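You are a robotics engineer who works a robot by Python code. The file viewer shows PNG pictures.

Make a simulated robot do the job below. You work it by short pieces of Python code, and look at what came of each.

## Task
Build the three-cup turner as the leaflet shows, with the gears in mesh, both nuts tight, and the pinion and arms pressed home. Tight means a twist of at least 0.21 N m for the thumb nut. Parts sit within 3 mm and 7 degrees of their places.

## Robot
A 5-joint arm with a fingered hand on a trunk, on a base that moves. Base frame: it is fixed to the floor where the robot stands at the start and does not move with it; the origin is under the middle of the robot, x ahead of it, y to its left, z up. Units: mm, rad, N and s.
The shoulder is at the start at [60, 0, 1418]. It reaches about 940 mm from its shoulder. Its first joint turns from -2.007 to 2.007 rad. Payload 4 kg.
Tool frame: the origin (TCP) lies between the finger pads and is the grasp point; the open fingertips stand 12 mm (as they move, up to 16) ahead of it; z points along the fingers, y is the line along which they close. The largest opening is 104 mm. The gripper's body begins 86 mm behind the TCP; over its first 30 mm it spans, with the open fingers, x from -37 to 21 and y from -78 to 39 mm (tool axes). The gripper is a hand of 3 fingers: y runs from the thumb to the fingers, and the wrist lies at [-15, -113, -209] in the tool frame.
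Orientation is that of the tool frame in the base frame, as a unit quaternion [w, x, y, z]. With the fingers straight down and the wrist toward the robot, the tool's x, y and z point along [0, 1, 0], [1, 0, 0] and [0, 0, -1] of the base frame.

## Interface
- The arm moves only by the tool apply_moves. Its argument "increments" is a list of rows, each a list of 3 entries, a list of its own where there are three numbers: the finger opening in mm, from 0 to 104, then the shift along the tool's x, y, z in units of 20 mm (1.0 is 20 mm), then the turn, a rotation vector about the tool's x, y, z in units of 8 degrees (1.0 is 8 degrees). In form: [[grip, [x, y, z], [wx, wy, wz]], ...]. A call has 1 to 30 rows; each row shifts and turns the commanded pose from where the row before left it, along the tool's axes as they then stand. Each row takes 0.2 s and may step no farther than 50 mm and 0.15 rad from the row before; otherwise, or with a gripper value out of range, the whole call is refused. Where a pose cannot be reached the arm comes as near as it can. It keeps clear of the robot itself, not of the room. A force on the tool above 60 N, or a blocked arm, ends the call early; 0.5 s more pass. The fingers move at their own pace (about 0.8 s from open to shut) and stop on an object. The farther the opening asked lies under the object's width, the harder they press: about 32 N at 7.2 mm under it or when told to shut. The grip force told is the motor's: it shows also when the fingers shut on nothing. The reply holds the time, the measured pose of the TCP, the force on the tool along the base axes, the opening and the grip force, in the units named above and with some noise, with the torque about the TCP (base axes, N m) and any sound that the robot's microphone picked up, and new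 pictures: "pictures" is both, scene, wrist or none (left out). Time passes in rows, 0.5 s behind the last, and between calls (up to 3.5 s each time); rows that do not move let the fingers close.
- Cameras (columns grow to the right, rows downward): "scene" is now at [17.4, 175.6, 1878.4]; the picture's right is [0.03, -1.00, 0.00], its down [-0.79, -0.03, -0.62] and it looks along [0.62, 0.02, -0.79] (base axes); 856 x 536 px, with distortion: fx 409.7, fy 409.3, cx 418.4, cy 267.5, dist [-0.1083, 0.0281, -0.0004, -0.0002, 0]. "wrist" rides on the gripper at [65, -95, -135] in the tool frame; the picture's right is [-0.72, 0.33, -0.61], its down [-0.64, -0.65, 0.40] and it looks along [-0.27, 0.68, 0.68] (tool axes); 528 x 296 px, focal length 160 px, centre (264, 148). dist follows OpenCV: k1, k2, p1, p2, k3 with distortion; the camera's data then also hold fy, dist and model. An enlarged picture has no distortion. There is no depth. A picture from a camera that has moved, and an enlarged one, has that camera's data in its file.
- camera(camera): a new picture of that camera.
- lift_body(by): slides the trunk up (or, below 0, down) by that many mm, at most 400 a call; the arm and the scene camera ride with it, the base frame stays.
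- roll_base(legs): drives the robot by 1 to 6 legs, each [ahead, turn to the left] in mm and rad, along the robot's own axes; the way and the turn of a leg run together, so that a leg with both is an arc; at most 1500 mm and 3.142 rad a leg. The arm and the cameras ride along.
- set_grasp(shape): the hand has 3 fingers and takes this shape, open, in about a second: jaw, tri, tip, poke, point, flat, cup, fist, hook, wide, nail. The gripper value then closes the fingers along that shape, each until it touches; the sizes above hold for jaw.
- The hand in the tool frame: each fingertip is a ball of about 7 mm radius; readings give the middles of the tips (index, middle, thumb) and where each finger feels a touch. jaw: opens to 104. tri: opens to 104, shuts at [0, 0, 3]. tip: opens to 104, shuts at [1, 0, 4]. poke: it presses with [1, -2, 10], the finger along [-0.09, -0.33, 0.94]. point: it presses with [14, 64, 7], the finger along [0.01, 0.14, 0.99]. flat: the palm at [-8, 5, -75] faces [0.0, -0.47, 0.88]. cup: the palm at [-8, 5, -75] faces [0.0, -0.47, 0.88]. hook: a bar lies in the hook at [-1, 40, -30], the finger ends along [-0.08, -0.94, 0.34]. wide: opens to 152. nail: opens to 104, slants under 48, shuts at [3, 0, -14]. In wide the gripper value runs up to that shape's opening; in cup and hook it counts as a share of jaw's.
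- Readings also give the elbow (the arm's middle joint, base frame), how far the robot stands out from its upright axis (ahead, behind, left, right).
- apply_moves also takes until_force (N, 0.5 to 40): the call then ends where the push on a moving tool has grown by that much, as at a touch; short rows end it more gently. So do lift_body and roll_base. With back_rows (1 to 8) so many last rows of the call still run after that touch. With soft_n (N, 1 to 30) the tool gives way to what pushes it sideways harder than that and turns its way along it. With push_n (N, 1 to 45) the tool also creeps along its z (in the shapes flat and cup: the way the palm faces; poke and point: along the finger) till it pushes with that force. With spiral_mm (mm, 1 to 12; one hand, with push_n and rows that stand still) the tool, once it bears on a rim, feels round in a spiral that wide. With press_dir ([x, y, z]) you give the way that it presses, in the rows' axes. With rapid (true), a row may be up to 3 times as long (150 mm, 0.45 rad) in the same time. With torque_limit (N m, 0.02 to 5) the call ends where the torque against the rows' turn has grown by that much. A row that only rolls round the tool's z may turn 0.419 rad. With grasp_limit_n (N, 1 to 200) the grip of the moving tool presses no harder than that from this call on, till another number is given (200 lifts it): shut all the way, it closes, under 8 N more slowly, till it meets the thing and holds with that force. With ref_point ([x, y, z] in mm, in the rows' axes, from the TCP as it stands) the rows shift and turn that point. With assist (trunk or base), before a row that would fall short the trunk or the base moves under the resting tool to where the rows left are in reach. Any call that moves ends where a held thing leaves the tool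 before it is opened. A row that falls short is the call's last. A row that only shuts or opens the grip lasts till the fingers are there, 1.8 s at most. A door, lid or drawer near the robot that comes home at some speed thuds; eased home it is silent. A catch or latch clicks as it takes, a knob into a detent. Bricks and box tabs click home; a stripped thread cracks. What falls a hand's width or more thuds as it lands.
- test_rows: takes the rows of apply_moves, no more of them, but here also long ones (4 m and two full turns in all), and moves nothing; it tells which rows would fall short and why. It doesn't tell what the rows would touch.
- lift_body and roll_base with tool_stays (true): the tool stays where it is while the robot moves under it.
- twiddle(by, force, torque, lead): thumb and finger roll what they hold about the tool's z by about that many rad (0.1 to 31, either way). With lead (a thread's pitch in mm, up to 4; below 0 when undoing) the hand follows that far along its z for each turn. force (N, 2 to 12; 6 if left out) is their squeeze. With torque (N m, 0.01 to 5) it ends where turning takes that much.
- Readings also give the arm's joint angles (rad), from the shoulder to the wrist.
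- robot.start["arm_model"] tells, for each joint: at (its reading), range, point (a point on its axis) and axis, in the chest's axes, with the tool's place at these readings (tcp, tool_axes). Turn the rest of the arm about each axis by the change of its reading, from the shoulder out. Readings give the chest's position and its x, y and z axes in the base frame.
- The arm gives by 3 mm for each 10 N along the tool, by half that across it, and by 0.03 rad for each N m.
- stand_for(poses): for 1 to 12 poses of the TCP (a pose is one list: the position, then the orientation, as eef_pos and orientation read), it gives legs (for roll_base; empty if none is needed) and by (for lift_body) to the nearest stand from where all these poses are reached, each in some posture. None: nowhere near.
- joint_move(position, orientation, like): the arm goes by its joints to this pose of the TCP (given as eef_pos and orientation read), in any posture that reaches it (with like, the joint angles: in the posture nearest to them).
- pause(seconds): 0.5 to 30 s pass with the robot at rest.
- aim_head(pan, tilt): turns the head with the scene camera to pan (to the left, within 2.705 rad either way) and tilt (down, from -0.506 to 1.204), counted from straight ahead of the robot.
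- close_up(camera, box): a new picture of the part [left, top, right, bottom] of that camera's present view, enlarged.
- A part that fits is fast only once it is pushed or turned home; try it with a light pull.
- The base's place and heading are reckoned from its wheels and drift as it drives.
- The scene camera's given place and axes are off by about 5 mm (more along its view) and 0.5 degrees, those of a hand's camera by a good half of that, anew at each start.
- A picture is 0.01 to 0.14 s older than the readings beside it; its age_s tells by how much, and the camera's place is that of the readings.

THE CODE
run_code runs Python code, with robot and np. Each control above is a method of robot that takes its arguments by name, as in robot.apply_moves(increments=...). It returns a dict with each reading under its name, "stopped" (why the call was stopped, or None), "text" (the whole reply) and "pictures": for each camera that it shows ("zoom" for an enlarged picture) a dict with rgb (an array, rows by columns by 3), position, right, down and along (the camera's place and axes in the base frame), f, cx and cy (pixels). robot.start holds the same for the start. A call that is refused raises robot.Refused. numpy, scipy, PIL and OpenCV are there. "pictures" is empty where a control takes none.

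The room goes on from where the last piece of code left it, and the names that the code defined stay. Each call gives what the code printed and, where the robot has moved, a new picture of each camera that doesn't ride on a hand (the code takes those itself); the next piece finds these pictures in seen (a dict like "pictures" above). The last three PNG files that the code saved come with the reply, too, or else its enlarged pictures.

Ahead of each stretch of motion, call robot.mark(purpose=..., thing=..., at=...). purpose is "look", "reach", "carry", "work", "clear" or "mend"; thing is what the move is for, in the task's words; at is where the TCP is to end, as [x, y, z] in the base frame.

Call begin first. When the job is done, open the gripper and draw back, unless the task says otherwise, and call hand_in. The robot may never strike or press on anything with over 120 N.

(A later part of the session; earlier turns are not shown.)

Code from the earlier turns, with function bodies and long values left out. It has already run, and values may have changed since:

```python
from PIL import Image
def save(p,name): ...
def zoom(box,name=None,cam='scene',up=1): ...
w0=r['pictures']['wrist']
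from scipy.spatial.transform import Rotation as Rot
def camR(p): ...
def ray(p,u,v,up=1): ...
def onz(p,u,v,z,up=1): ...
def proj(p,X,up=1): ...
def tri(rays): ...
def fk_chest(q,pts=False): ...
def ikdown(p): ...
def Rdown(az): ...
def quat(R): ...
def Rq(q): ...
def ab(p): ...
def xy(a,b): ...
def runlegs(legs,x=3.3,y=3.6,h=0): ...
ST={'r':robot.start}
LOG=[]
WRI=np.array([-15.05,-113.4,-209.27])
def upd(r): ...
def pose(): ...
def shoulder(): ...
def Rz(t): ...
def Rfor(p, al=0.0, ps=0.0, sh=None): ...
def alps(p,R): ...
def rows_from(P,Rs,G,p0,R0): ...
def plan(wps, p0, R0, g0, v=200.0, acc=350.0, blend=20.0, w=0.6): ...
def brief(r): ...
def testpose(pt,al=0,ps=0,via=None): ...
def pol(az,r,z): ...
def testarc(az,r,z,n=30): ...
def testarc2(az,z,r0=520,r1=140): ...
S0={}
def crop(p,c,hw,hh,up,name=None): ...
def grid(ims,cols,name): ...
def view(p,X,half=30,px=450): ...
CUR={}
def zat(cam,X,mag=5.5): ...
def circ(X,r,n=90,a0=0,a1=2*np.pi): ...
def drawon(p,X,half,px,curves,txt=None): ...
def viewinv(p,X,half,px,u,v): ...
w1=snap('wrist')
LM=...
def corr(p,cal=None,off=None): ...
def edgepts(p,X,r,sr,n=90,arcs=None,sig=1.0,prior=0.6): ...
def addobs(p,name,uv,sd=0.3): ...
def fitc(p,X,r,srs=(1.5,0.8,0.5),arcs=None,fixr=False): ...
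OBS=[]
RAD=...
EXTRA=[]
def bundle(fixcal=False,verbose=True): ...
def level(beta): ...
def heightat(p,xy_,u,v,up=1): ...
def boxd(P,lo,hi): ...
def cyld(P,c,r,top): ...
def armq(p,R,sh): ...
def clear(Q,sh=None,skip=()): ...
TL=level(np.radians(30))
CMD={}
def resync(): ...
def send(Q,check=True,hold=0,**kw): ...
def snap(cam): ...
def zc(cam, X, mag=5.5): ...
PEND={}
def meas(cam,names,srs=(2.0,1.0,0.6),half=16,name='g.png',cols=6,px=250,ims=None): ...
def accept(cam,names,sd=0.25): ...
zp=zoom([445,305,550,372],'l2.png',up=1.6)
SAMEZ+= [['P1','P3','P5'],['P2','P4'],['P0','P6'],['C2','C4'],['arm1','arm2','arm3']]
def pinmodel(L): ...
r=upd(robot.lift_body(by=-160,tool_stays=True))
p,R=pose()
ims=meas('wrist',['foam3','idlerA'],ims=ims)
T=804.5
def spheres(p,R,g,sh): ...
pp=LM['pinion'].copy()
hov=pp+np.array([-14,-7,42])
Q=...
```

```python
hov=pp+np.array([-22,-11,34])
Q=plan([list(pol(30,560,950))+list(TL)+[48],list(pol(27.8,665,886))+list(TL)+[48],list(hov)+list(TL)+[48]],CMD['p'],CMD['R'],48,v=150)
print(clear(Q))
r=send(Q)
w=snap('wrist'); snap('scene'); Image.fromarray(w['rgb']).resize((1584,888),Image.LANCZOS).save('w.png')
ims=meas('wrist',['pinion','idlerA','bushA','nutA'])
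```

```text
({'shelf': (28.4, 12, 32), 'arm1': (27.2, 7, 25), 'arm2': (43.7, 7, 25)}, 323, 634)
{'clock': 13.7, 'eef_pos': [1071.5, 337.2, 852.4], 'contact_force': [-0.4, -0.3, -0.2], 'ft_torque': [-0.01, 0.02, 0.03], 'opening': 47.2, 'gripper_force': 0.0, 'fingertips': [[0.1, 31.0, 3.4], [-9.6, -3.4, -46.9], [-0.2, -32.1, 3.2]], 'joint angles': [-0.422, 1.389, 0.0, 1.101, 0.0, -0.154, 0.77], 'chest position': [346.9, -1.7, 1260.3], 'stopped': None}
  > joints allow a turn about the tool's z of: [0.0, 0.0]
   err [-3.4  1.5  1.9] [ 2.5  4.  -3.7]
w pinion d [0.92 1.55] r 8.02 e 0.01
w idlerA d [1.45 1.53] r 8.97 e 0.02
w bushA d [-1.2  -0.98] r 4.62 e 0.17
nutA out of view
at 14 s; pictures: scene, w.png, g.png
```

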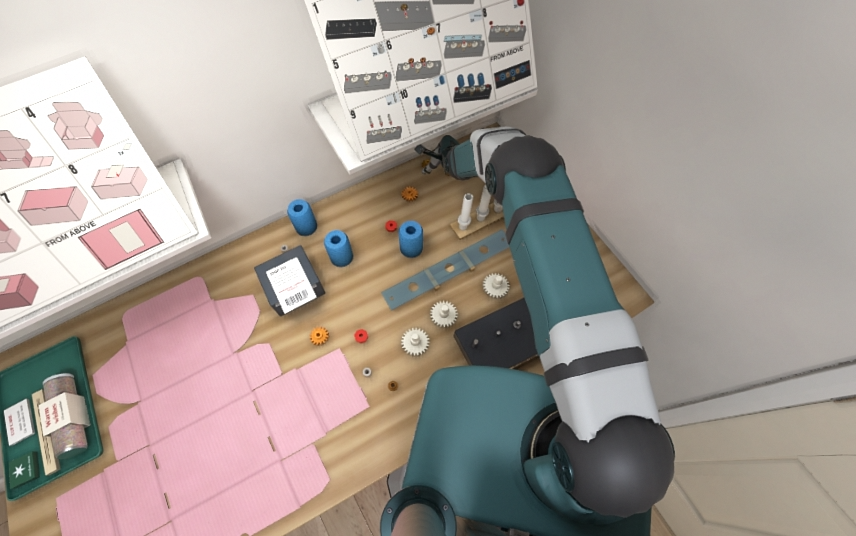

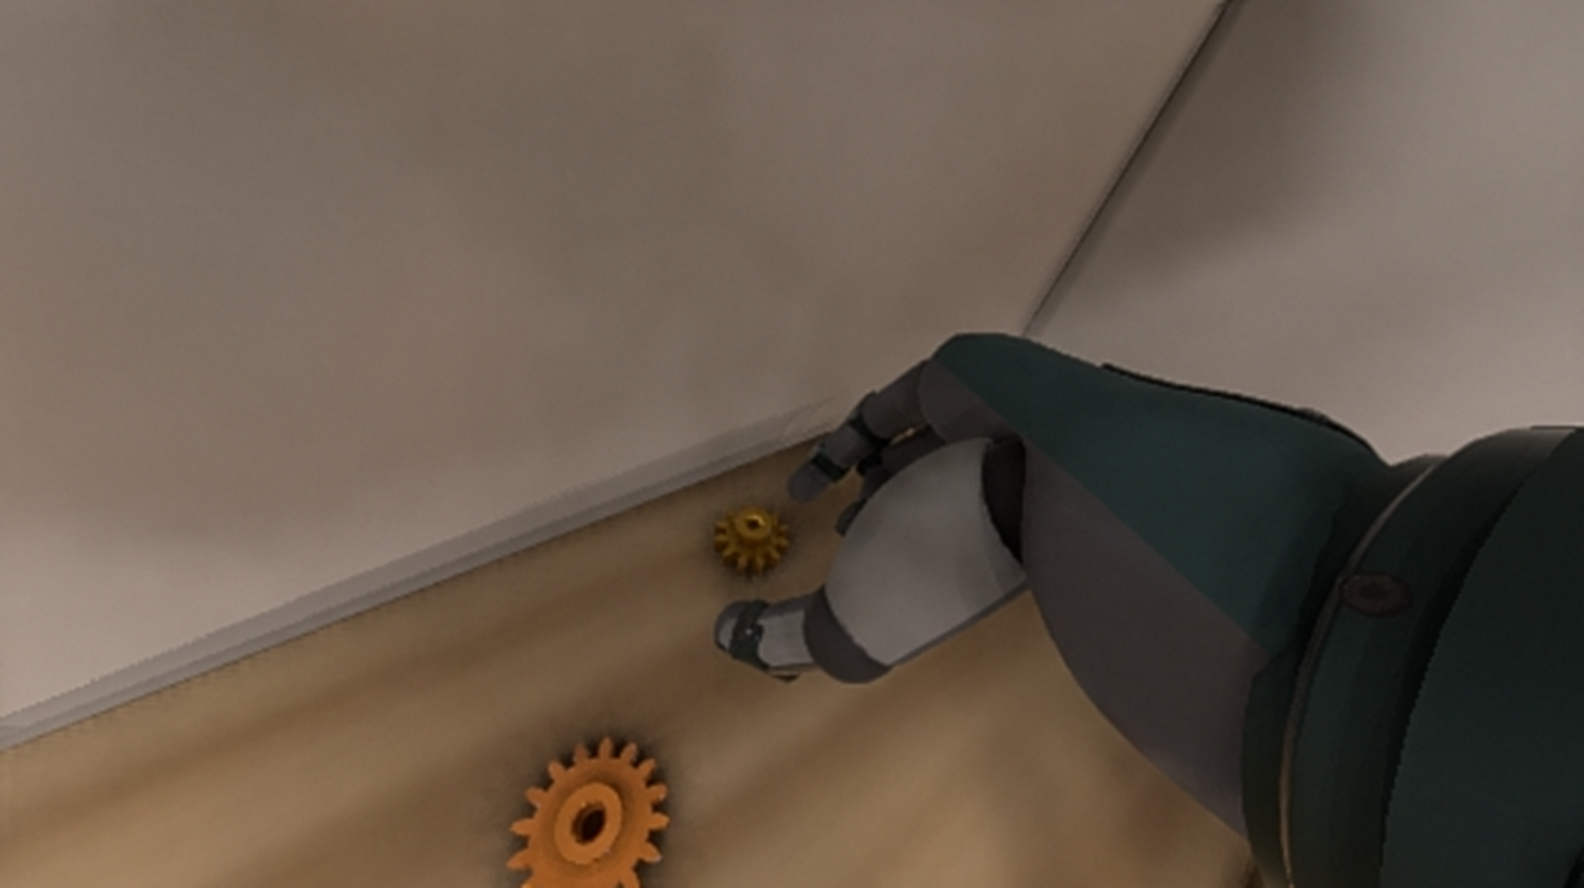

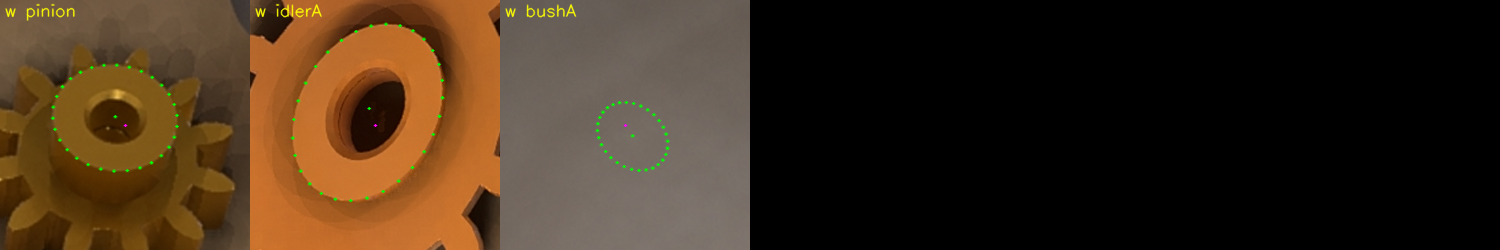

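```python
p,R=pose()
print(R.T@(w['position']-p), (camR(w)@R).round(4))
for ww,lg in [(w0,robot.start),(w1,LOG[1])]:
    R_=Rq(lg['orientation']); print(R_.T@(ww['position']-np.array(lg['eef_pos'])),(camR(ww)@R_).round(4))
for i in range(3):
    r=robot.camera(camera='wrist'); x=r['pictures']['wrist']; print(x['position'],x['along'],x['age_s'],r['text'])
for lg in [robot.start]+LOG:
    A=np.array(lg['chest axes']); P,Rf=fk_chest(lg['joint angles']); P=np.array(lg['chest position'])+A.T@P; Rf=A.T@Rf
    print(lg['clock'],'meas-fk',(np.array(lg['eef_pos'])-P).round(2),(Rot.from_matrix(Rq(lg['orientation'])@Rf.T).as_rotvec()*1000).round(1),lg['chest axes'])
```

```text
[  63.469  -94.08  -134.381] [[-0.72   0.328 -0.612]
 [-0.642 -0.65   0.406]
 [-0.265  0.685  0.678]]
[  65.705  -94.605 -136.829] [[-0.72   0.326 -0.613]
 [-0.64  -0.654  0.404]
 [-0.269  0.682  0.679]]
[  64.182  -93.647 -135.944] [[-0.719  0.325 -0.614]
 [-0.64  -0.655  0.403]
 [-0.271  0.682  0.679]]
[ 977.3  340.6 1000.9] [ 0.691 -0.005 -0.723] 0.034 taken
[ 977.3  340.6 1000.9] [ 0.691 -0.005 -0.723] 0.034 taken
[ 977.3  340.6 1000.9] [ 0.691 -0.005 -0.723] 0.034 taken
0.0 meas-fk [ 0.1  -0.6  -0.95] [0.2 0.6 0.9] [[1.0, 0.0, 0.0], [0.0, 1.0, -0.0002], [0.0, 0.0002, 1.0]]
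2.1 meas-fk [-1.32 -0.35 -0.02] [ 1.7 -0.7  3.2] [[1.0, -0.0009, -0.0016], [0.0009, 1.0, -0.0001], [0.0016, 0.0001, 1.0]]
3.2 meas-fk [-1.61  0.95 -0.98] [0.2 0.7 1.8] [[1.0, -0.0009, 0.0001], [0.0009, 1.0, -0.0002], [-0.0001, 0.0002, 1.0]]
4.1 meas-fk [-1.57  1.05 -0.95] [0.2 0.6 1.8] [[1.0, -0.0009, 0.0], [0.0009, 1.0, -0.0002], [0.0, 0.0002, 1.0]]
7.7 meas-fk [ 0.27  0.75 -1.24] [-0.6 -0.1  0.7] [[1.0, -0.0009, 0.0], [0.0009, 1.0, -0.0002], [0.0, 0.0002, 1.0]]
10.7 meas-fk [ 1.31  0.77 -1.28] [0.  1.9 0.6] [[1.0, -0.0009, 0.0], [0.0009, 1.0, -0.0001], [0.0, 0.0001, 1.0]]
13.7 meas-fk [-0.62  2.38  0.51] [-0.4  1.1 -0.6] [[1.0, -0.0009, 0.0], [0.0009, 1.0, -0.0001], [0.0, 0.0001, 1.0]]
at 14 s; pictures: none, as the robot has not moved
```

```python
seenp={}
for o in OBS:
    seenp.setdefault((o[0]['cam'],o[0]['stand'],tuple(o[0]['position'])),o[0])
for k,v in seenp.items(): print(k[0],k[1],v['position'],v['along'],v['right'])
print(CUR['scene']['position'],CUR['scene']['along'])
wl=[v for k,v in seenp.items() if k[0]=='wrist']
MC=camR(w)@R
lgs=[LOG[1],robot.start,LOG[3],LOG[4],LOG[5]]
for ww,lg in zip(wl+[w],lgs):
    R_=Rq(lg['orientation']); A=np.array(lg['chest axes']); P,Rf=fk_chest(lg['joint angles']); P=np.array(lg['chest position'])+A.T@P; Rf=A.T@Rf
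    print(lg['clock'],'cam in read tool',(R_.T@(ww['position']-np.array(lg['eef_pos']))).round(2),(Rot.from_matrix((camR(ww)@R_).T@MC).as_rotvec()*1000).round(1),' in fk tool',(Rf.T@(ww['position']-P)).round(2),(Rot.from_matrix((camR(ww)@Rf).T@MC).as_rotvec()*1000).round(1))
```

```text
scene 1 [ 348.4  187.9 1863.3] [ 0.423  0.107 -0.9  ] [ 0.247 -0.969  0.   ]
wrist 1 [ 470.9  147.2 1033.8] [ 0.902  0.323 -0.287] [ 0.431 -0.617  0.658]
scene 0 [  17.4  175.6 1878.4] [ 0.617  0.02  -0.787] [ 0.032 -1.     0.   ]
wrist 0 [ 122.6  147.9 1033.8] [ 0.901  0.324 -0.288] [ 0.432 -0.617  0.658]
wrist 1 [ 696.8  230.4 1113.5] [ 0.69   0.018 -0.723] [ 0.211 -0.961  0.178]
scene 1 [ 348.6  187.8 1863.3] [ 0.422  0.108 -0.9  ] [ 0.247 -0.969  0.   ]
scene 1 [ 348.6  187.8 1705. ] [ 0.422  0.108 -0.9  ] [ 0.247 -0.969  0.   ]
wrist 1 [ 697.   230.2 1113.7] [ 0.691  0.018 -0.722] [ 0.211 -0.961  0.179]
[ 348.5  187.8 1705. ] [ 0.422  0.108 -0.9  ]
3.2 cam in read tool [  64.18  -93.65 -135.94] [ 2.1 -2.8  5. ]  in fk tool [  65.53  -94.84 -135.52] [ 2.7 -1.4  3.7]
0.0 cam in read tool [  65.7   -94.6  -136.83] [ 2.2 -1.7  4.3]  in fk tool [  64.94  -95.25 -136.25] [ 2.7 -0.8  3.8]
7.7 cam in read tool [  64.39  -96.84 -136.02] [ 0.5 -2.4  3.1]  in fk tool [  64.47  -96.68 -134.53] [ 0.6 -3.1  2.4]
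10.7 cam in read tool [  64.52  -97.12 -135.76] [-1.  -3.1  3.7]  in fk tool [  64.76  -95.62 -134.37] [ 1.  -3.4  4.2]
13.7 cam in read tool [  63.47  -94.08 -134.38] [0. 0. 0.]  in fk tool [  65.84  -94.95 -133.71] [ 0.6 -0.6  1. ]
at 14 s; pictures: none, as the robot has not moved
```

```python
accept('wrist',['pinion','idlerA'],0.15); bundle(verbose=False)
def resid(cam=None):
    G={}
    for p_,n,uv,sd in OBS:
        if cam and p_['cam']!=cam: continue
        q=corr(p_); o,d=ray(q,*uv); v=LM[n]-o; e=d*np.dot(v,d)-v
        G.setdefault((p_['cam'],p_['stand'],tuple(p_['position'])),[]).append((n,e.round(2).tolist()))
    for k,v in G.items(): print(k[0],k[1],np.array(k[2]),'mean',np.mean([e for n,e in v],axis=0).round(2),'max',np.max([np.linalg.norm(e) for n,e in v]).round(2),len(v))
resid(); print(LM['pinion'],LM['PM'])
def tips(r=None):
    r=ST['r'] if r is None else r; return np.array(r['eef_pos'])+np.array(r['fingertips'])@Rq(r['orientation']).T
def sphc(p,X,r,n=36):
    d=X-p['position']; d/=np.linalg.norm(d); a=np.cross(d,[0,0,1.]); a/=np.linalg.norm(a); b=np.cross(d,a); t=np.linspace(0,2*np.pi,n,endpoint=False)
    return X+r*(np.outer(np.cos(t),a)+np.outer(np.sin(t),b))
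tp=tips(); ims=[]
for cam in ['wrist','scene']:
    for i in [0,2]:
        q=corr(zc(cam,tp[i])); q['rgb']=np.clip(q['rgb'].astype(float)*1.8,0,255).astype(np.uint8); ims.append(drawon(q,tp[i],18,400,[(sphc(q,tp[i],7),(0,255,0))],cam))
grid(ims,4,'g.png')
```

```text
scene [ 1.3 -1.8 -1.6  6.2  1.6  0.9] [1.1 0.7 1.1 0.5 0.6 0.7]
wrist [ 0.11 -1.7  -2.4   2.   -4.97 -7.35] [1.03 0.51 0.93 0.87 0.62 1.02]
off {0: array([2.3, 0. , 3.4]), 1: array([0., 0., 0.])} rms 0.12126054939482916
scene 1 [ 348.4  187.9 1863.3] mean [-0.01  0.02 -0.  ] max 0.21 13
wrist 1 [ 470.9  147.2 1033.8] mean [ 0.04 -0.03  0.  ] max 0.38 9
scene 0 [  17.4  175.6 1878.4] mean [ 0.   -0.01 -0.01] max 0.27 20
wrist 0 [ 122.6  147.9 1033.8] mean [-0.06  0.18  0.07] max 0.85 5
wrist 1 [ 696.8  230.4 1113.5] mean [-0.02 -0.09  0.01] max 0.4 7
scene 1 [ 348.6  187.8 1863.3] mean [0.04 0.03 0.01] max 0.12 10
scene 1 [ 348.6  187.8 1705. ] mean [-0.02 -0.03  0.01] max 0.19 16
wrist 1 [ 697.   230.2 1113.7] mean [-0.16 -0.02 -0.13] max 0.21 2
wrist 1 [ 977.3  340.6 1000.9] mean [0.05 0.08 0.02] max 0.13 2
[1098.562  348.841  820.944] [673.015 -22.123 867.733]
at 14 s; pictures: g.png
```

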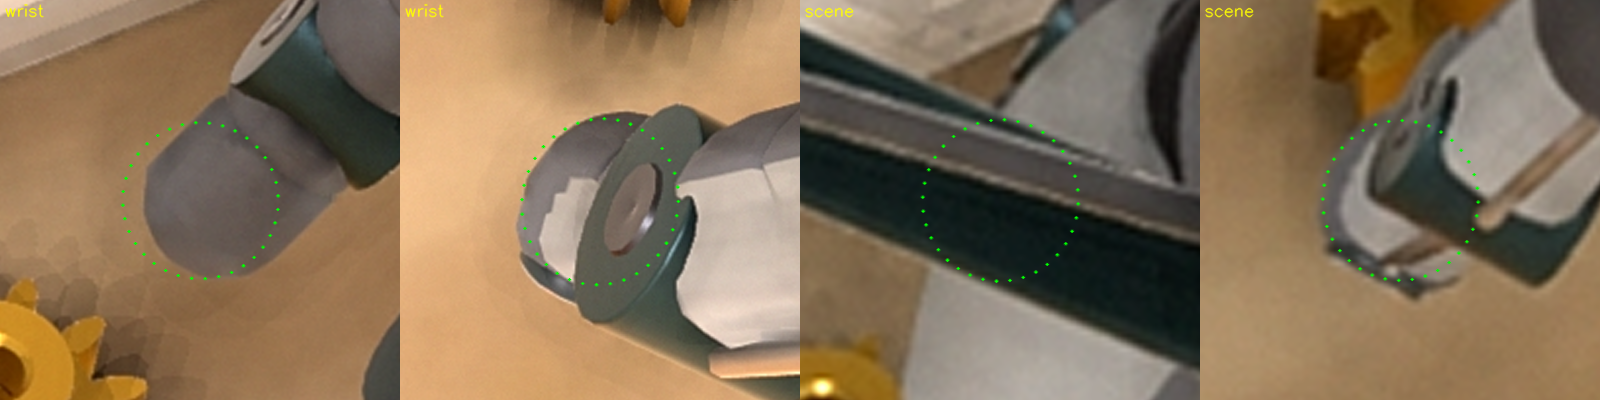

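```python
MCS=[camR(ww)@Rq(lg['orientation']) for ww,lg in zip(wl+[w],lgs)]; TCS=[Rq(lg['orientation']).T@(ww['position']-np.array(lg['eef_pos'])) for ww,lg in zip(wl+[w],lgs)]
TC=np.array([65.,-95,-135])
def MCm():
    u,s,vt=np.linalg.svd(np.mean(MCS,axis=0)); return u@vt
print(MCm().round(4),np.mean(TCS,axis=0))
def tpose(p=None):
    p=CUR['wrist'] if p is None else p; R=camR(p).T@MCm(); return np.array(p['position'])-R@TC,R
def ttips(r=None):
    p,R=tpose(); return p+np.array((r or ST['r'])['fingertips'])@R.T
def bright(q,g):
    q=dict(q); q['rgb']=np.clip(q['rgb'].astype(float)*g,0,255).astype(np.uint8); return q
tp=ttips(); ims=[]
for cam,i in [('wrist',0),('wrist',2),('scene',2)]:
    q=bright(corr(zc(cam,tp[i])),1.8); ims.append(drawon(q,tp[i],18,400,[(sphc(q,tp[i],7),(0,255,0))],cam))
grid(ims,3,'g.png')
X=LM['pinion']; dz=lambda d:np.array([0,0,d]); q=bright(corr(zc('wrist',X-dz(8))),2)
im=drawon(q,X-dz(8),26,900,[(circ(X,8),(0,255,0)),(circ(X-dz(8),8),(0,255,255)),(circ(X-dz(8),17.5,180),(0,255,255)),(circ(X-dz(18),17.5,180),(255,0,255))])
X=LM['idlerA']; q=bright(corr(zc('wrist',X-dz(8),3.5)),1.5)
grid([im,drawon(q,X-dz(8),36,900,[(circ(X,9),(0,255,0)),(circ(X-dz(5),9),(0,255,255)),(circ(X-dz(5),22.5,180),(0,255,255)),(circ(X-dz(15),22.5,180),(255,0,255))])],2,'l1.png')
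```

```text
[[-0.719  0.326 -0.614]
 [-0.641 -0.653  0.404]
 [-0.269  0.684  0.678]] [  64.454  -95.258 -135.788]
at 14 s; pictures: g.png, l1.png
```

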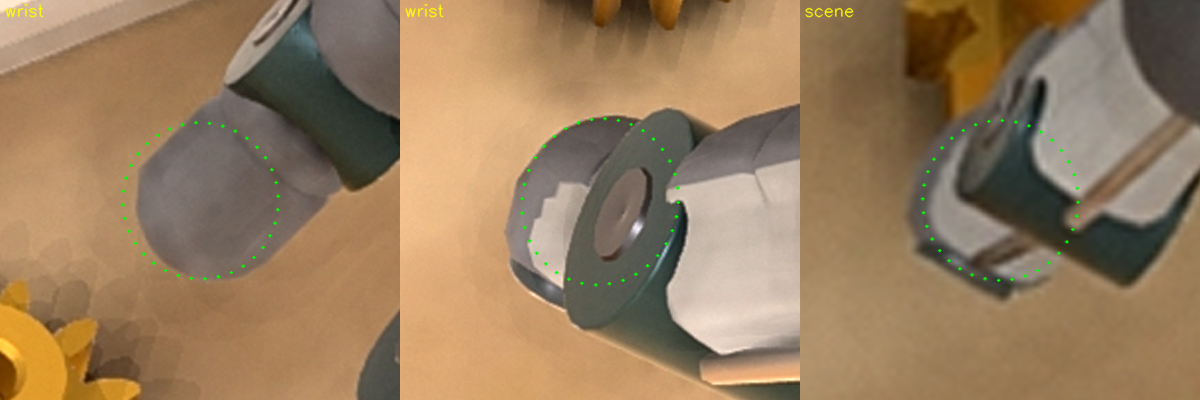

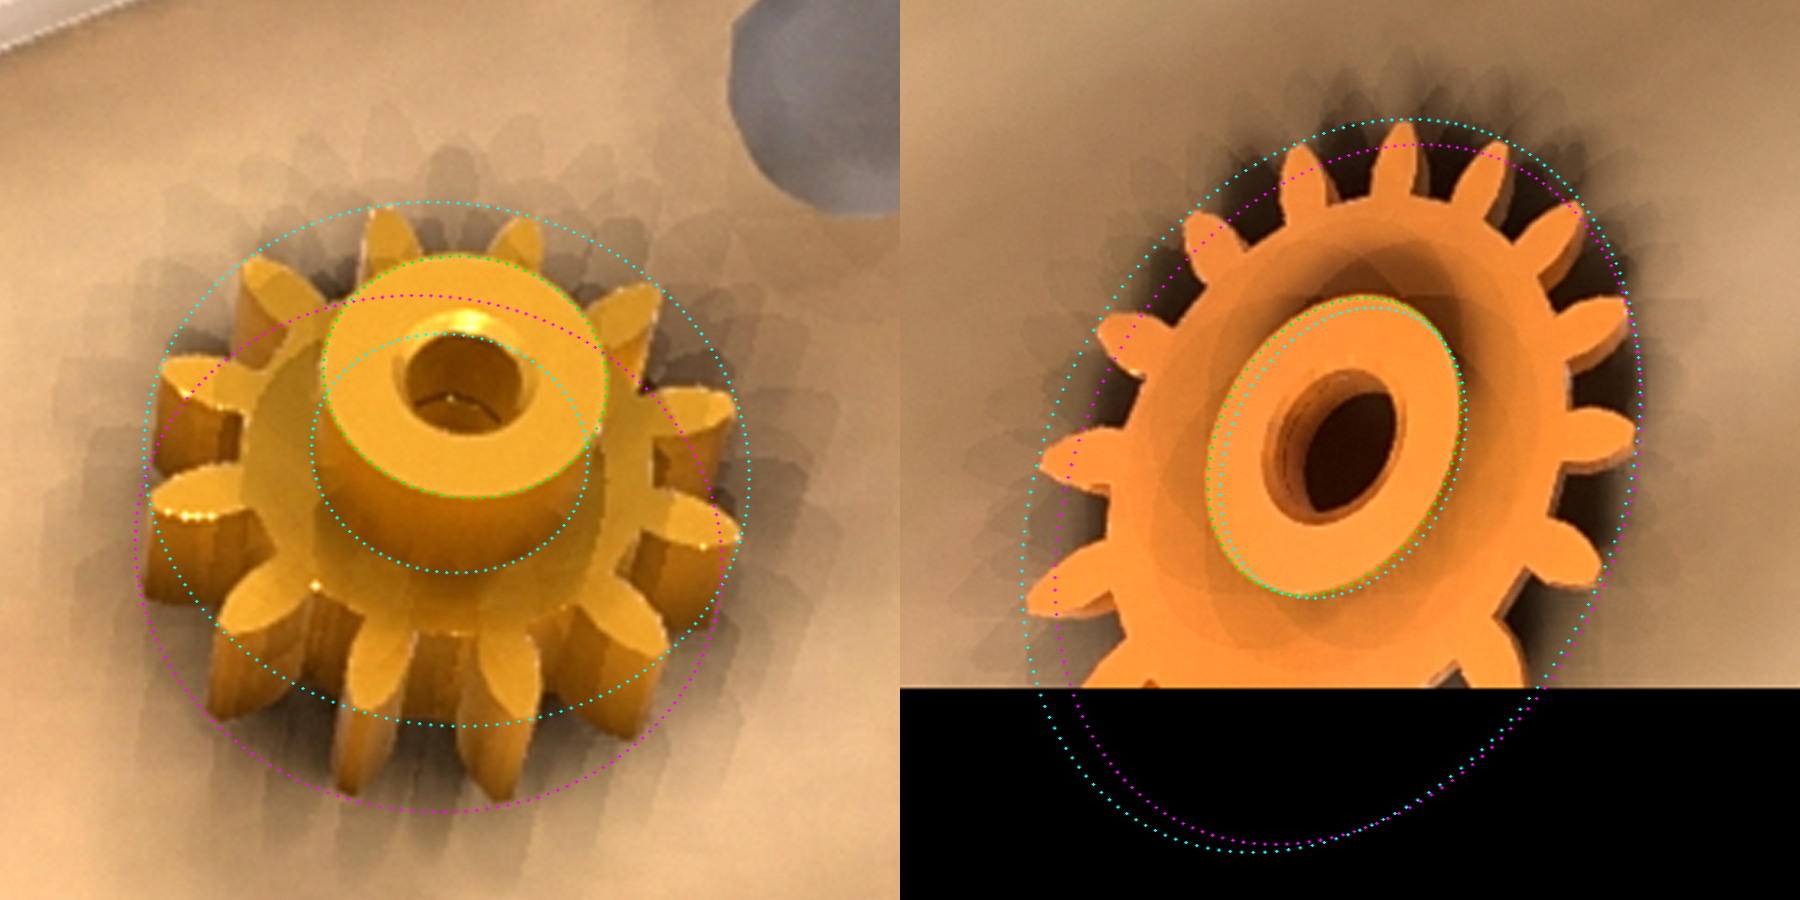

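```python
X=LM['pinion']; q=corr(zc('wrist',X-dz(8)))
tt=[(378,208),(527,217),(657,287),(732,398),(741,536),(668,648),(522,712),(360,708),(222,630),(151,500),(160,362),(245,261)]
Pn=np.array([onz(q,*viewinv(q,X-dz(8),26,900,*t),X[2]-8) for t in tt])-X
ang=np.arctan2(Pn[:,1],Pn[:,0]); ph=np.degrees(np.angle(np.exp(12j*ang).mean())/12); print('tooth phase',ph,'r',np.hypot(Pn[:,0],Pn[:,1]).mean(),Pn.mean(0))
def yaz(R): return np.degrees(np.arctan2(R[1,1],R[0,1]))
for b in [20,22,24,26,30]: print(b,yaz(Rfor(X,*level(np.radians(b)))))
def resync():
    snap('wrist'); p,R=tpose(); CMD['p']=p; CMD['R']=R
def after(r):
    snap('wrist'); w_=CUR['wrist']; R_=Rq(r['orientation']); MCS.append(camR(w_)@R_); TCS.append(R_.T@(w_['position']-np.array(r['eef_pos'])))
def send(Q,check=True,hold=0,quiet=False,**kw):
    Q=np.array(Q,float); Q=np.vstack([Q]+[Q[-1:]]*hold); r=None
    for i in range(0,len(Q),30):
        K=Q[i:i+30]; Rs=[Rfor(k[:3],k[3],k[4]) for k in K]; rows=rows_from(K[:,:3],Rs,K[:,5],CMD['p'],CMD['R'])
        if check:
            t=robot.test_rows(increments=rows)['text'].split('\n')[0]
            if not t.startswith('every'): print('TEST:',t); raise RuntimeError('not in reach')
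        r=upd(robot.apply_moves(increments=rows,**kw)); CMD['g']=K[-1,5]; after(r)
        p,R=tpose(); brief(r); print('   true',p.round(2),'err',(p-K[-1,:3]).round(2),(Rot.from_matrix(R@Rs[-1].T).as_rotvec()*1000).round(1))
        CMD['p']=p; CMD['R']=R
        if r['stopped']: break
    return r
def tcpfor(X,G,al=0,ps=0):
    p=np.array(X,float)
    for _ in range(4): p=np.array(X)-Rfor(p,al,ps)@np.array(G,float)
    return p
```

```text
tooth phase -2.407329027192484 r 17.377080263123315 [ 0.052  0.082 -8.   ]
20 0.1609870181976206
22 -1.9358642068367693
24 -3.9297885063019136
26 -5.820946531614911
30 -9.300433606291488
at 14 s; pictures: 257_zoom.png
```

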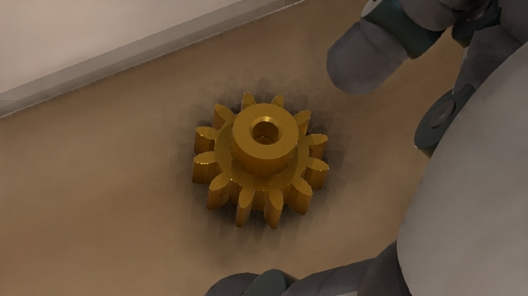

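```python
T=802.9
for k in ['arm2','arm3']: LM[k][2]=LM['arm1'][2]
for b in [30,33,36,39]:
    tl=level(np.radians(b)); pt=tcpfor([X[0],X[1],T+8],(0,0,3.3),*tl)
    print(b,yaz(Rfor(pt,*tl)),clear([list(pt)+list(tl)+[46]]))
print(LM['arm1'])
```

```text
30 -9.402126505742588 ({'shelf': (41.0, 0, 33), 'wall': (28.7, 0, 0), 'arm1': (25.1, 0, 31), 'arm2': (38.2, 0, 31)}, 672, 672)
33 -11.762095986404697 ({'wall': (29.7, 0, 0), 'arm1': (15.8, 0, 31), 'arm2': (31.4, 0, 31)}, 669, 669)
36 -13.913778968454945 ({'wall': (30.6, 0, 0), 'arm1': (6.4, 0, 31), 'arm2': (25.2, 0, 31)}, 665, 665)
39 -15.869158664688678 ({'wall': (31.5, 0, 0), 'arm1': (-3.2, 0, 31), 'arm2': (19.7, 0, 31)}, 663, 663)
[915.869 211.517 944.594]
at 14 s; pictures: none, as the robot has not moved
```

```python
TL=level(np.radians(31)); GP=np.array([0,0,3.3]); resync()
pt=tcpfor([X[0],X[1],T+7.7+4],GP,*TL)
Q=plan([list(pt+[-3,-1,12])+list(TL)+[46],list(pt)+list(TL)+[46]],CMD['p'],CMD['R'],48,v=60,acc=120,blend=8); print(clear(Q))
r=send(Q)
meas('wrist',['pinion'],half=30,px=600,cols=1)
print(ttips(),LM['pinion'])
```

```text
({'shelf': (28.3, 1, 32), 'wall': (29.1, 6, 0), 'arm1': (24.4, 6, 31), 'arm2': (37.9, 6, 31)}, 633, 669)
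{'clock': 15.3, 'eef_pos': [1100.8, 345.2, 817.9], 'contact_force': [0.8, -0.1, -0.4], 'ft_torque': [0.01, -0.05, -0.01], 'opening': 46.2, 'gripper_force': 0.1, 'fingertips': [[0.1, 30.4, 4.1], [-9.6, -3.4, -46.9], [-0.1, -31.5, 3.0]], 'joint angles': [-0.419, 1.59, 0.0, 0.778, 0.0, -0.042, 0.777], 'chest position': [347.0, -1.7, 1260.2], 'stopped': None}
  > joints allow a turn about the tool's z of: [0.0, 0.0]
   true [1100.7   345.3   818.18] err [ 2.44 -1.87  0.76] [-4.8 -1.7  1.7]
w pinion d [ 0.34 -0.18] r 8.19 e 0.03
[[1131.021  342.111  814.788]
 [1091.608  314.188  853.575]
 [1069.952  352.258  815.476]] [1098.562  348.841  820.944]
at 15 s; pictures: scene, g.png
```

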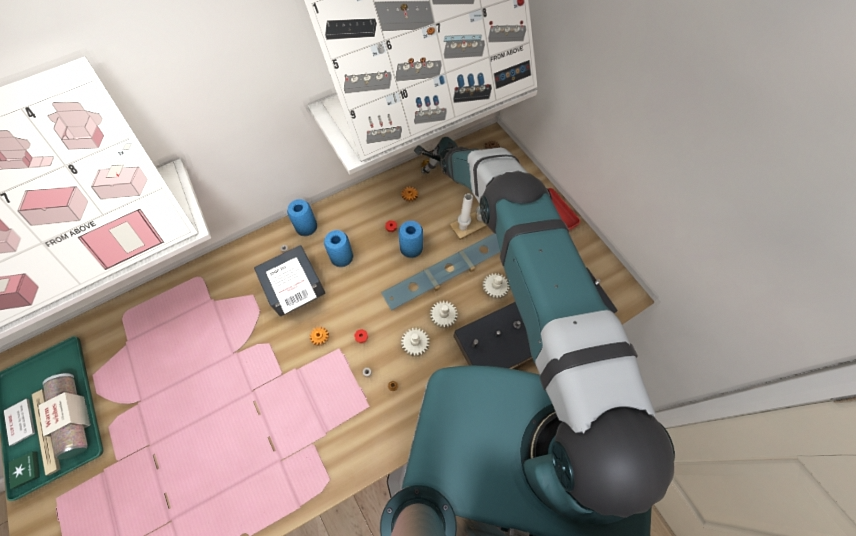

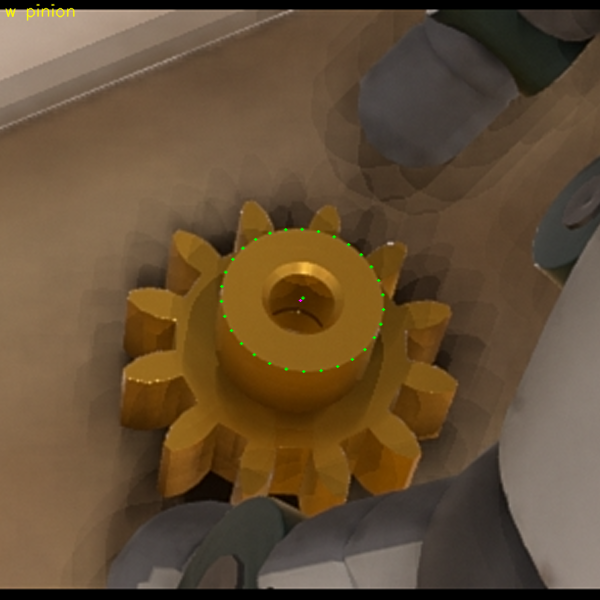

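```python
accept('wrist',['pinion'],0.15)
X=PEND['wrist','pinion'][2].copy()
def line(pt,ap,g,n):
    x0,_=alps(CMD['p'],CMD['R']); a=np.r_[CMD['p'],x0,g]; b=np.r_[pt,ap,g]
    return np.array([a+(b-a)*t for t in np.linspace(0,1,n+1)[1:]])
pt=tcpfor([X[0],X[1],T+7.7+2],GP,*TL)
r=send(line(pt,TL,46,2))
print(ttips()); meas('wrist',['pinion'],half=30,px=600,cols=1)
```

```text
{'clock': 16.2, 'eef_pos': [1098.7, 346.4, 813.3], 'contact_force': [1.1, -0.2, -0.6], 'ft_torque': [-0.01, 0.0, 0.06], 'opening': 46.2, 'gripper_force': 0.0, 'fingertips': [[0.1, 30.4, 4.1], [-9.6, -3.4, -46.9], [-0.1, -31.5, 3.0]], 'joint angles': [-0.421, 1.595, 0.0, 0.778, 0.0, -0.049, 0.792], 'chest position': [347.0, -1.7, 1260.3], 'stopped': None}
  > joints allow a turn about the tool's z of: [0.0, 0.0]
   true [1098.59  346.38  814.17] err [-0.02 -0.6  -1.26] [ 5.   2.3 -6.1]
[[1128.864  342.979  810.624]
 [1089.376  314.998  849.293]
 [1067.884  353.616  811.654]]
w pinion d [-0.75 -0.97] r 8.11 e 0.03
at 16 s; pictures: scene, g.png
```

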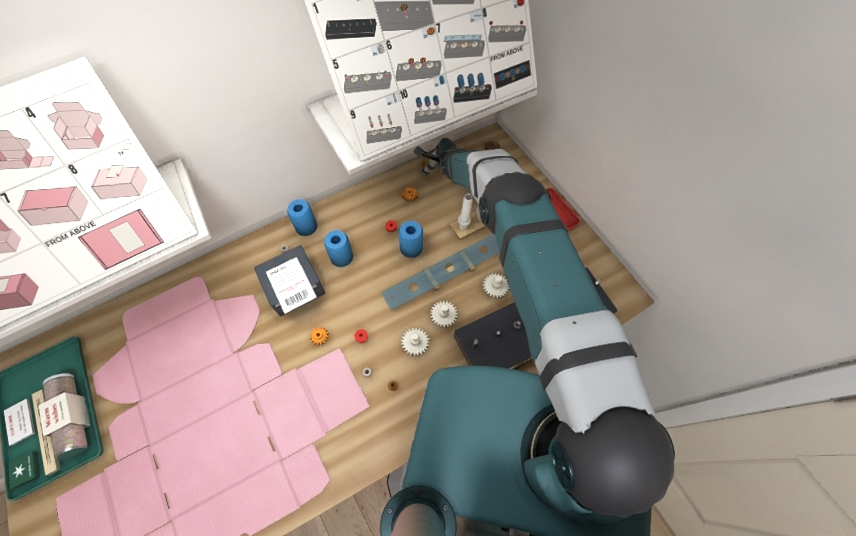

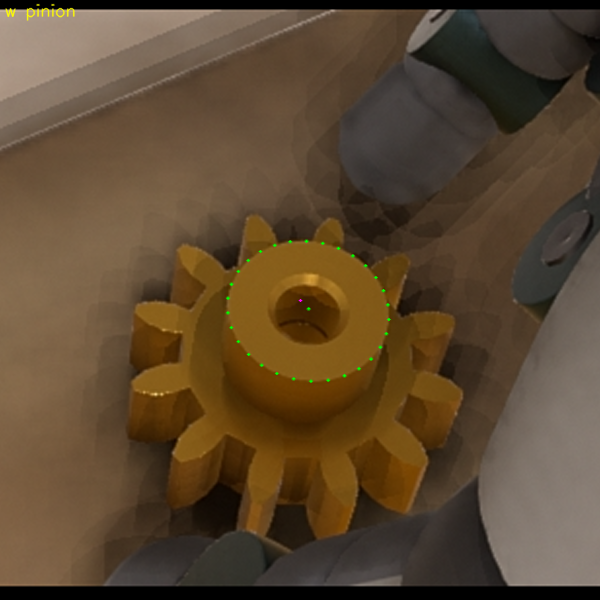

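```python
for i in range(2):
    snap('wrist'); p,R=tpose(); print(p.round(2),CUR['wrist']['age_s'],CUR['wrist']['along'],CUR['wrist']['right'])
    meas('wrist',['pinion','idlerA'],half=30,px=300,cols=2)
    z=PEND['wrist','pinion'][0]; print(z['position'],z['along'],z['f'],z['cx'],z['cy'],z['age_s'])
z=OBS[-1][0]; print(z['position'],z['along'],z['right'],z['f'],z['cx'],z['cy'],z['age_s'])
print(np.array(TCS).round(2))
```

```text
[1098.59  346.38  814.17] 0.041 [ 0.693 -0.005 -0.721] [ 0.15  -0.977  0.15 ]
w pinion d [-0.75 -0.98] r 8.11 e 0.02
idlerA out of view
[1003.   349.5  963.6] [ 0.693 -0.005 -0.721] 879.9 296.9 -11.0 0.041
[1098.59  346.38  814.17] 0.041 [ 0.693 -0.005 -0.721] [ 0.15  -0.977  0.15 ]
w pinion d [-0.75 -0.97] r 8.11 e 0.03
idlerA out of view
[1003.   349.5  963.6] [ 0.693 -0.005 -0.721] 879.9 296.9 -11.0 0.041
[1004.5  349.1  967.2] [ 0.695 -0.006 -0.719] [ 0.157 -0.975  0.16 ] 882.9 302.5 -30.8 0.022
[[  64.18  -93.65 -135.94]
 [  65.7   -94.6  -136.83]
 [  64.39  -96.84 -136.02]
 [  64.52  -97.12 -135.76]
 [  63.47  -94.08 -134.38]
 [  64.98  -95.1  -135.32]
 [  65.47  -95.32 -135.59]]
at 16 s; pictures: g.png
```

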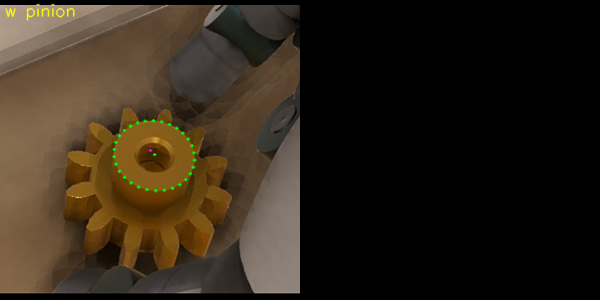

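```python
def rel(dps,g,**kw):
    # rows of pure shifts, given in the base frame
    R=CMD['R']; gs=g if np.ndim(g) else [g]*len(dps)
    rows=[[float(gg),[float(x) for x in R.T@np.array(d,float)/20],[0,0,0]] for d,gg in zip(dps,gs)]
    p0=CMD['p'].copy(); r=upd(robot.apply_moves(increments=rows,**kw)); CMD['g']=gs[-1]; after(r); p,R=tpose(); brief(r); print('   true',p.round(2),'moved',(p-p0).round(2)); CMD['p']=p; CMD['R']=R
    return r
r=rel([[-0.3,-0.2,-0.7]]*2+[[0,0,-0.7]]*5+[[0,0,0.8]],46,until_force=2.5,back_rows=1)
print(ttips()); meas('wrist',['pinion'],half=30,px=600,cols=1)
```

```text
{'clock': 18.4, 'eef_pos': [1097.6, 346.1, 812.7], 'contact_force': [-0.1, 0.3, 1.3], 'ft_torque': [0.01, 0.0, 0.01], 'opening': 46.6, 'gripper_force': 0.1, 'fingertips': [[0.1, 30.4, 4.1], [-9.6, -3.4, -46.9], [-0.1, -31.5, 3.0]], 'joint angles': [-0.421, 1.59, 0.0, 0.792, 0.0, -0.059, 0.792], 'chest position': [347.0, -1.7, 1260.2], 'stopped': None}
  > touch: [-, -, [-5.6, -34.6, 12.0]]
  > joints allow a turn about the tool's z of: [0.0, 0.0]
  > a touch in row 5; it went on from row 8
   true [1096.98  345.52  814.03] moved [-1.61 -0.86 -0.14]
[[1127.256  342.114  810.498]
 [1087.739  314.126  849.132]
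 [1066.277  352.763  811.496]]
w pinion d [ 0.28 -0.94] r 8.18 e 0.03
at 18 s; pictures: scene, g.png
```

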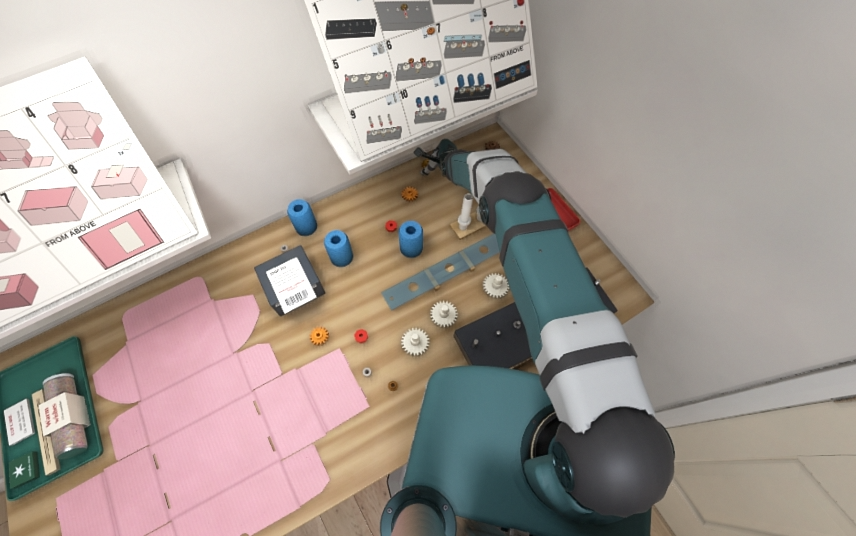

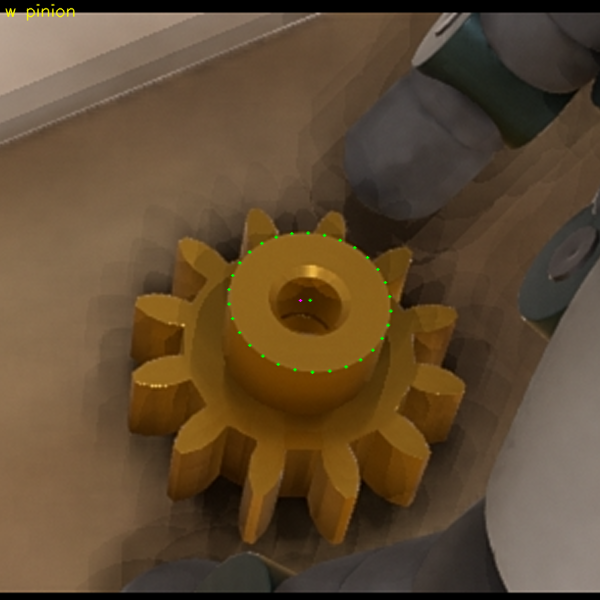

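```python
r=rel([[1.8,0,0.2],[0,0,0]],[42,0],grasp_limit_n=15)
print(ttips()); meas('wrist',['pinion'],half=30,px=700,cols=1)
```

```text
{'clock': 19.5, 'eef_pos': [1100.0, 347.1, 816.9], 'contact_force': [-0.2, -0.7, 5.3], 'ft_torque': [0.05, 0.03, 0.04], 'opening': 26.2, 'gripper_force': 15.0, 'fingertips': [[1.0, 16.0, 3.1], [-8.9, -4.3, -54.5], [0.4, -16.0, 1.7]], 'joint angles': [-0.421, 1.595, 0.0, 0.775, 0.0, -0.047, 0.792], 'chest position': [346.5, -2.0, 1260.3], 'stopped': None}
  > touch: [[0.5, 16.8, 9.8], -, [0.4, -16.7, 8.2]]
  > joints allow a turn about the tool's z of: [0.0, 0.0]
   true [1099.85  347.28  816.1 ] moved [2.88 1.75 2.08]
[[1116.029  346.746  813.963]
 [1089.016  312.718  858.011]
 [1084.352  351.442  814.877]]
w pinion d [-0.45  0.  ] r 8.12 e 0.03
at 19 s; pictures: scene, g.png
```

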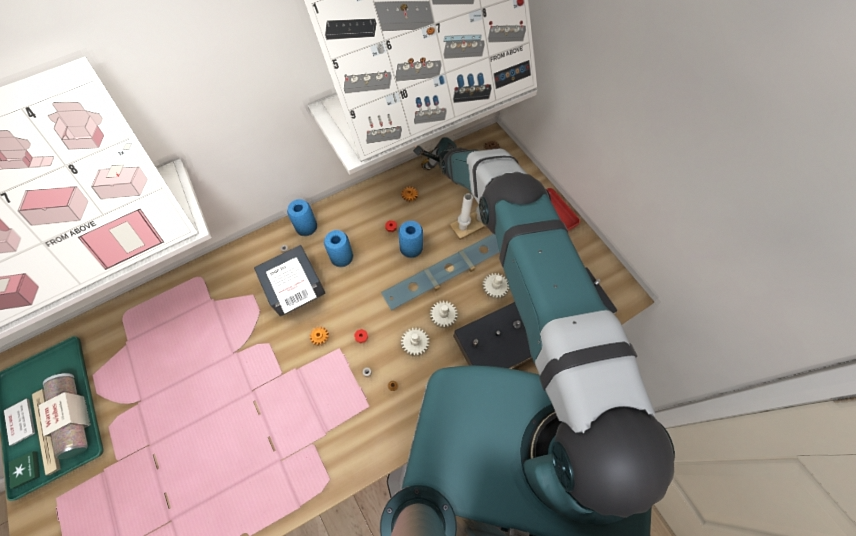

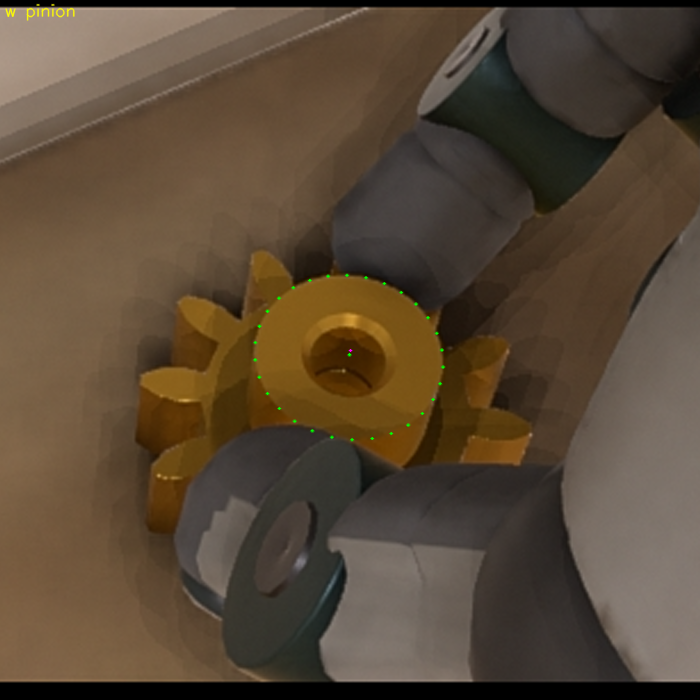

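```python
r=rel([[0,0,0.7],[0,0,0.7],[0,0,0],[0,0,0]],0)
tp=ttips(); print(tp); ims=meas('wrist',['pinion'],half=30,px=700,cols=1)
q=bright(corr(PEND['wrist','pinion'][0]),1.6); X=PEND['wrist','pinion'][2]
ims=[drawon(q,X,26,700,[(sphc(q,tp[0],7),(0,255,0)),(sphc(q,tp[2],7),(0,255,0))])]
snap('scene'); q=bright(corr(zc('scene',X,7)),1.6); ims.append(drawon(q,X,30,700,[(sphc(q,tp[0],7),(0,255,0)),(sphc(q,tp[2],7),(0,255,0))]))
grid(ims,2,'g.png')
```

```text
{'clock': 20.5, 'eef_pos': [1097.6, 347.4, 816.4], 'contact_force': [0.6, -0.3, 3.4], 'ft_torque': [0.01, -0.02, 0.0], 'opening': 25.3, 'gripper_force': 14.8, 'fingertips': [[1.0, 16.0, 3.1], [-9.1, -3.6, -59.3], [1.4, -15.6, 2.3]], 'joint angles': [-0.421, 1.585, 0.0, 0.794, 0.0, -0.056, 0.792], 'chest position': [346.8, -1.8, 1260.3], 'stopped': None}
  > mean force: [1.08, -0.26, 2.64]
  > touch: [[1.6, 16.1, 10.1], -, [0.3, -16.4, 8.3]]
  > joints allow a turn about the tool's z of: [0.0, 0.0]
   true [1097.48  345.66  815.99] moved [-2.37 -1.62 -0.11]
[[1113.653  345.139  813.83 ]
 [1086.919  308.335  861.899]
 [1082.582  350.886  814.789]]
w pinion d [0.35 0.22] r 7.86 e 0.19
at 21 s; pictures: scene, g.png
```

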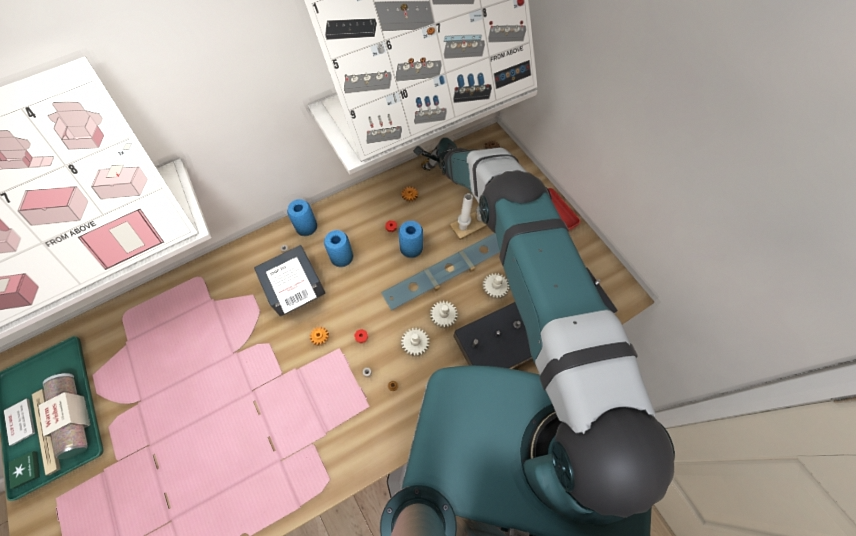

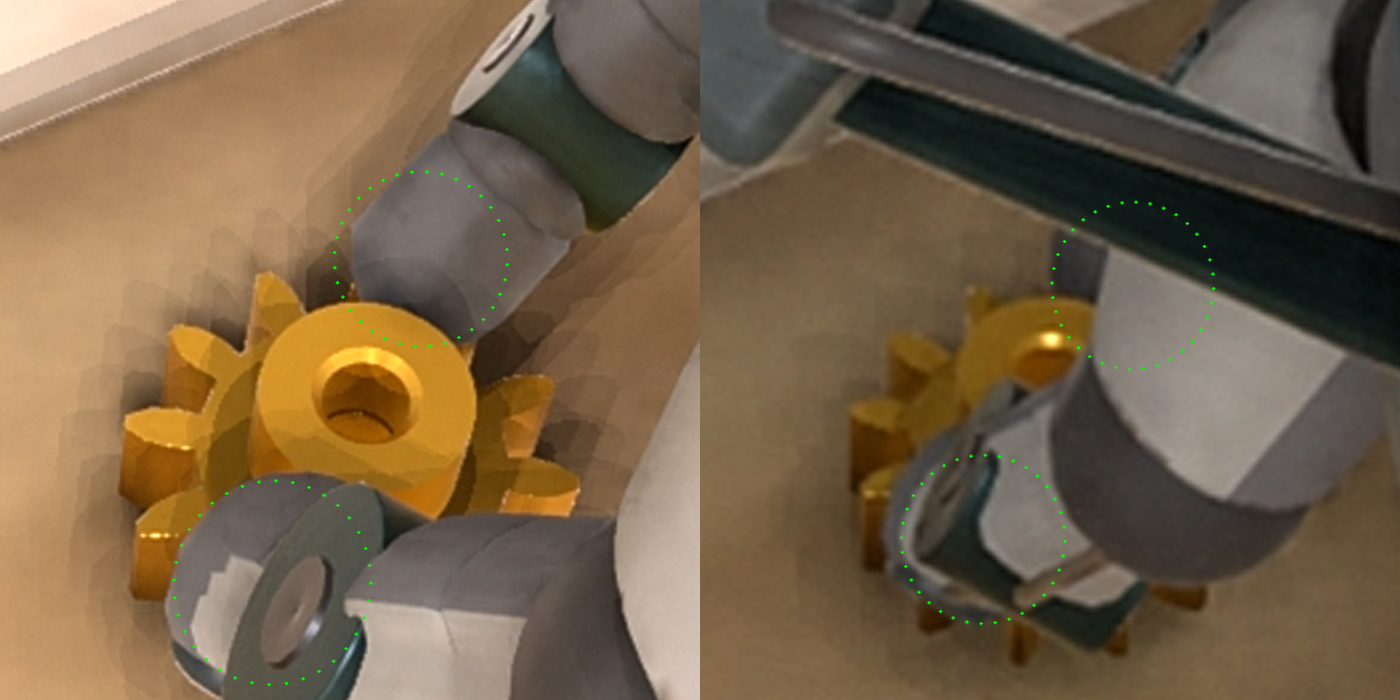

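```python
r=rel([[0,0,1],[0,0,1],[0,0,1],[0,0,1],[0,0,0],[0,0,0]],0)
def show(X,half=26,g=1.6,scene=True,extra=[],px=700,name='g.png',mag=5.5):
    tp=ttips(); cv_=[(sphc(CUR['wrist'],tp[0],7),(0,255,0)),(sphc(CUR['wrist'],tp[2],7),(0,255,0))]
    q=bright(corr(zc('wrist',X,mag)),g); ims=[drawon(q,X,half,px,cv_+extra)]
    if scene:
        snap('scene'); z=zc('scene',X,7)
        if z is not None:
            q2=bright(corr(z),g); ims.append(drawon(q2,X,half*1.3,px,[(sphc(q2,tp[0],7),(0,255,0)),(sphc(q2,tp[2],7),(0,255,0))]+extra))
    grid(ims,2,name); return q
print(ttips()); q=show(tpose()[0])
```

```text
{'clock': 22.2, 'eef_pos': [1099.0, 347.2, 820.0], 'contact_force': [-0.7, -0.1, 1.0], 'ft_torque': [-0.05, -0.04, -0.01], 'opening': 19.9, 'gripper_force': 7.1, 'fingertips': [[0.7, 13.7, 2.7], [-9.3, -3.1, -58.1], [-0.3, -13.5, 2.3]], 'joint angles': [-0.421, 1.574, 0.0, 0.803, 0.0, -0.054, 0.792], 'chest position': [347.0, -1.6, 1260.3], 'stopped': None}
  > mean force: [-0.06, 0.22, 0.06]
  > touch: [[0.5, 8.5, 3.8], -, [0.9, -7.6, 3.6]]
  > joints allow a turn about the tool's z of: [0.0, 0.0]
   true [1098.35  347.55  819.04] moved [0.87 1.89 3.05]
[[1112.179  347.022  817.053]
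 [1088.512  310.59   863.866]
 [1085.241  350.933  816.971]]
at 22 s; pictures: scene, g.png
```

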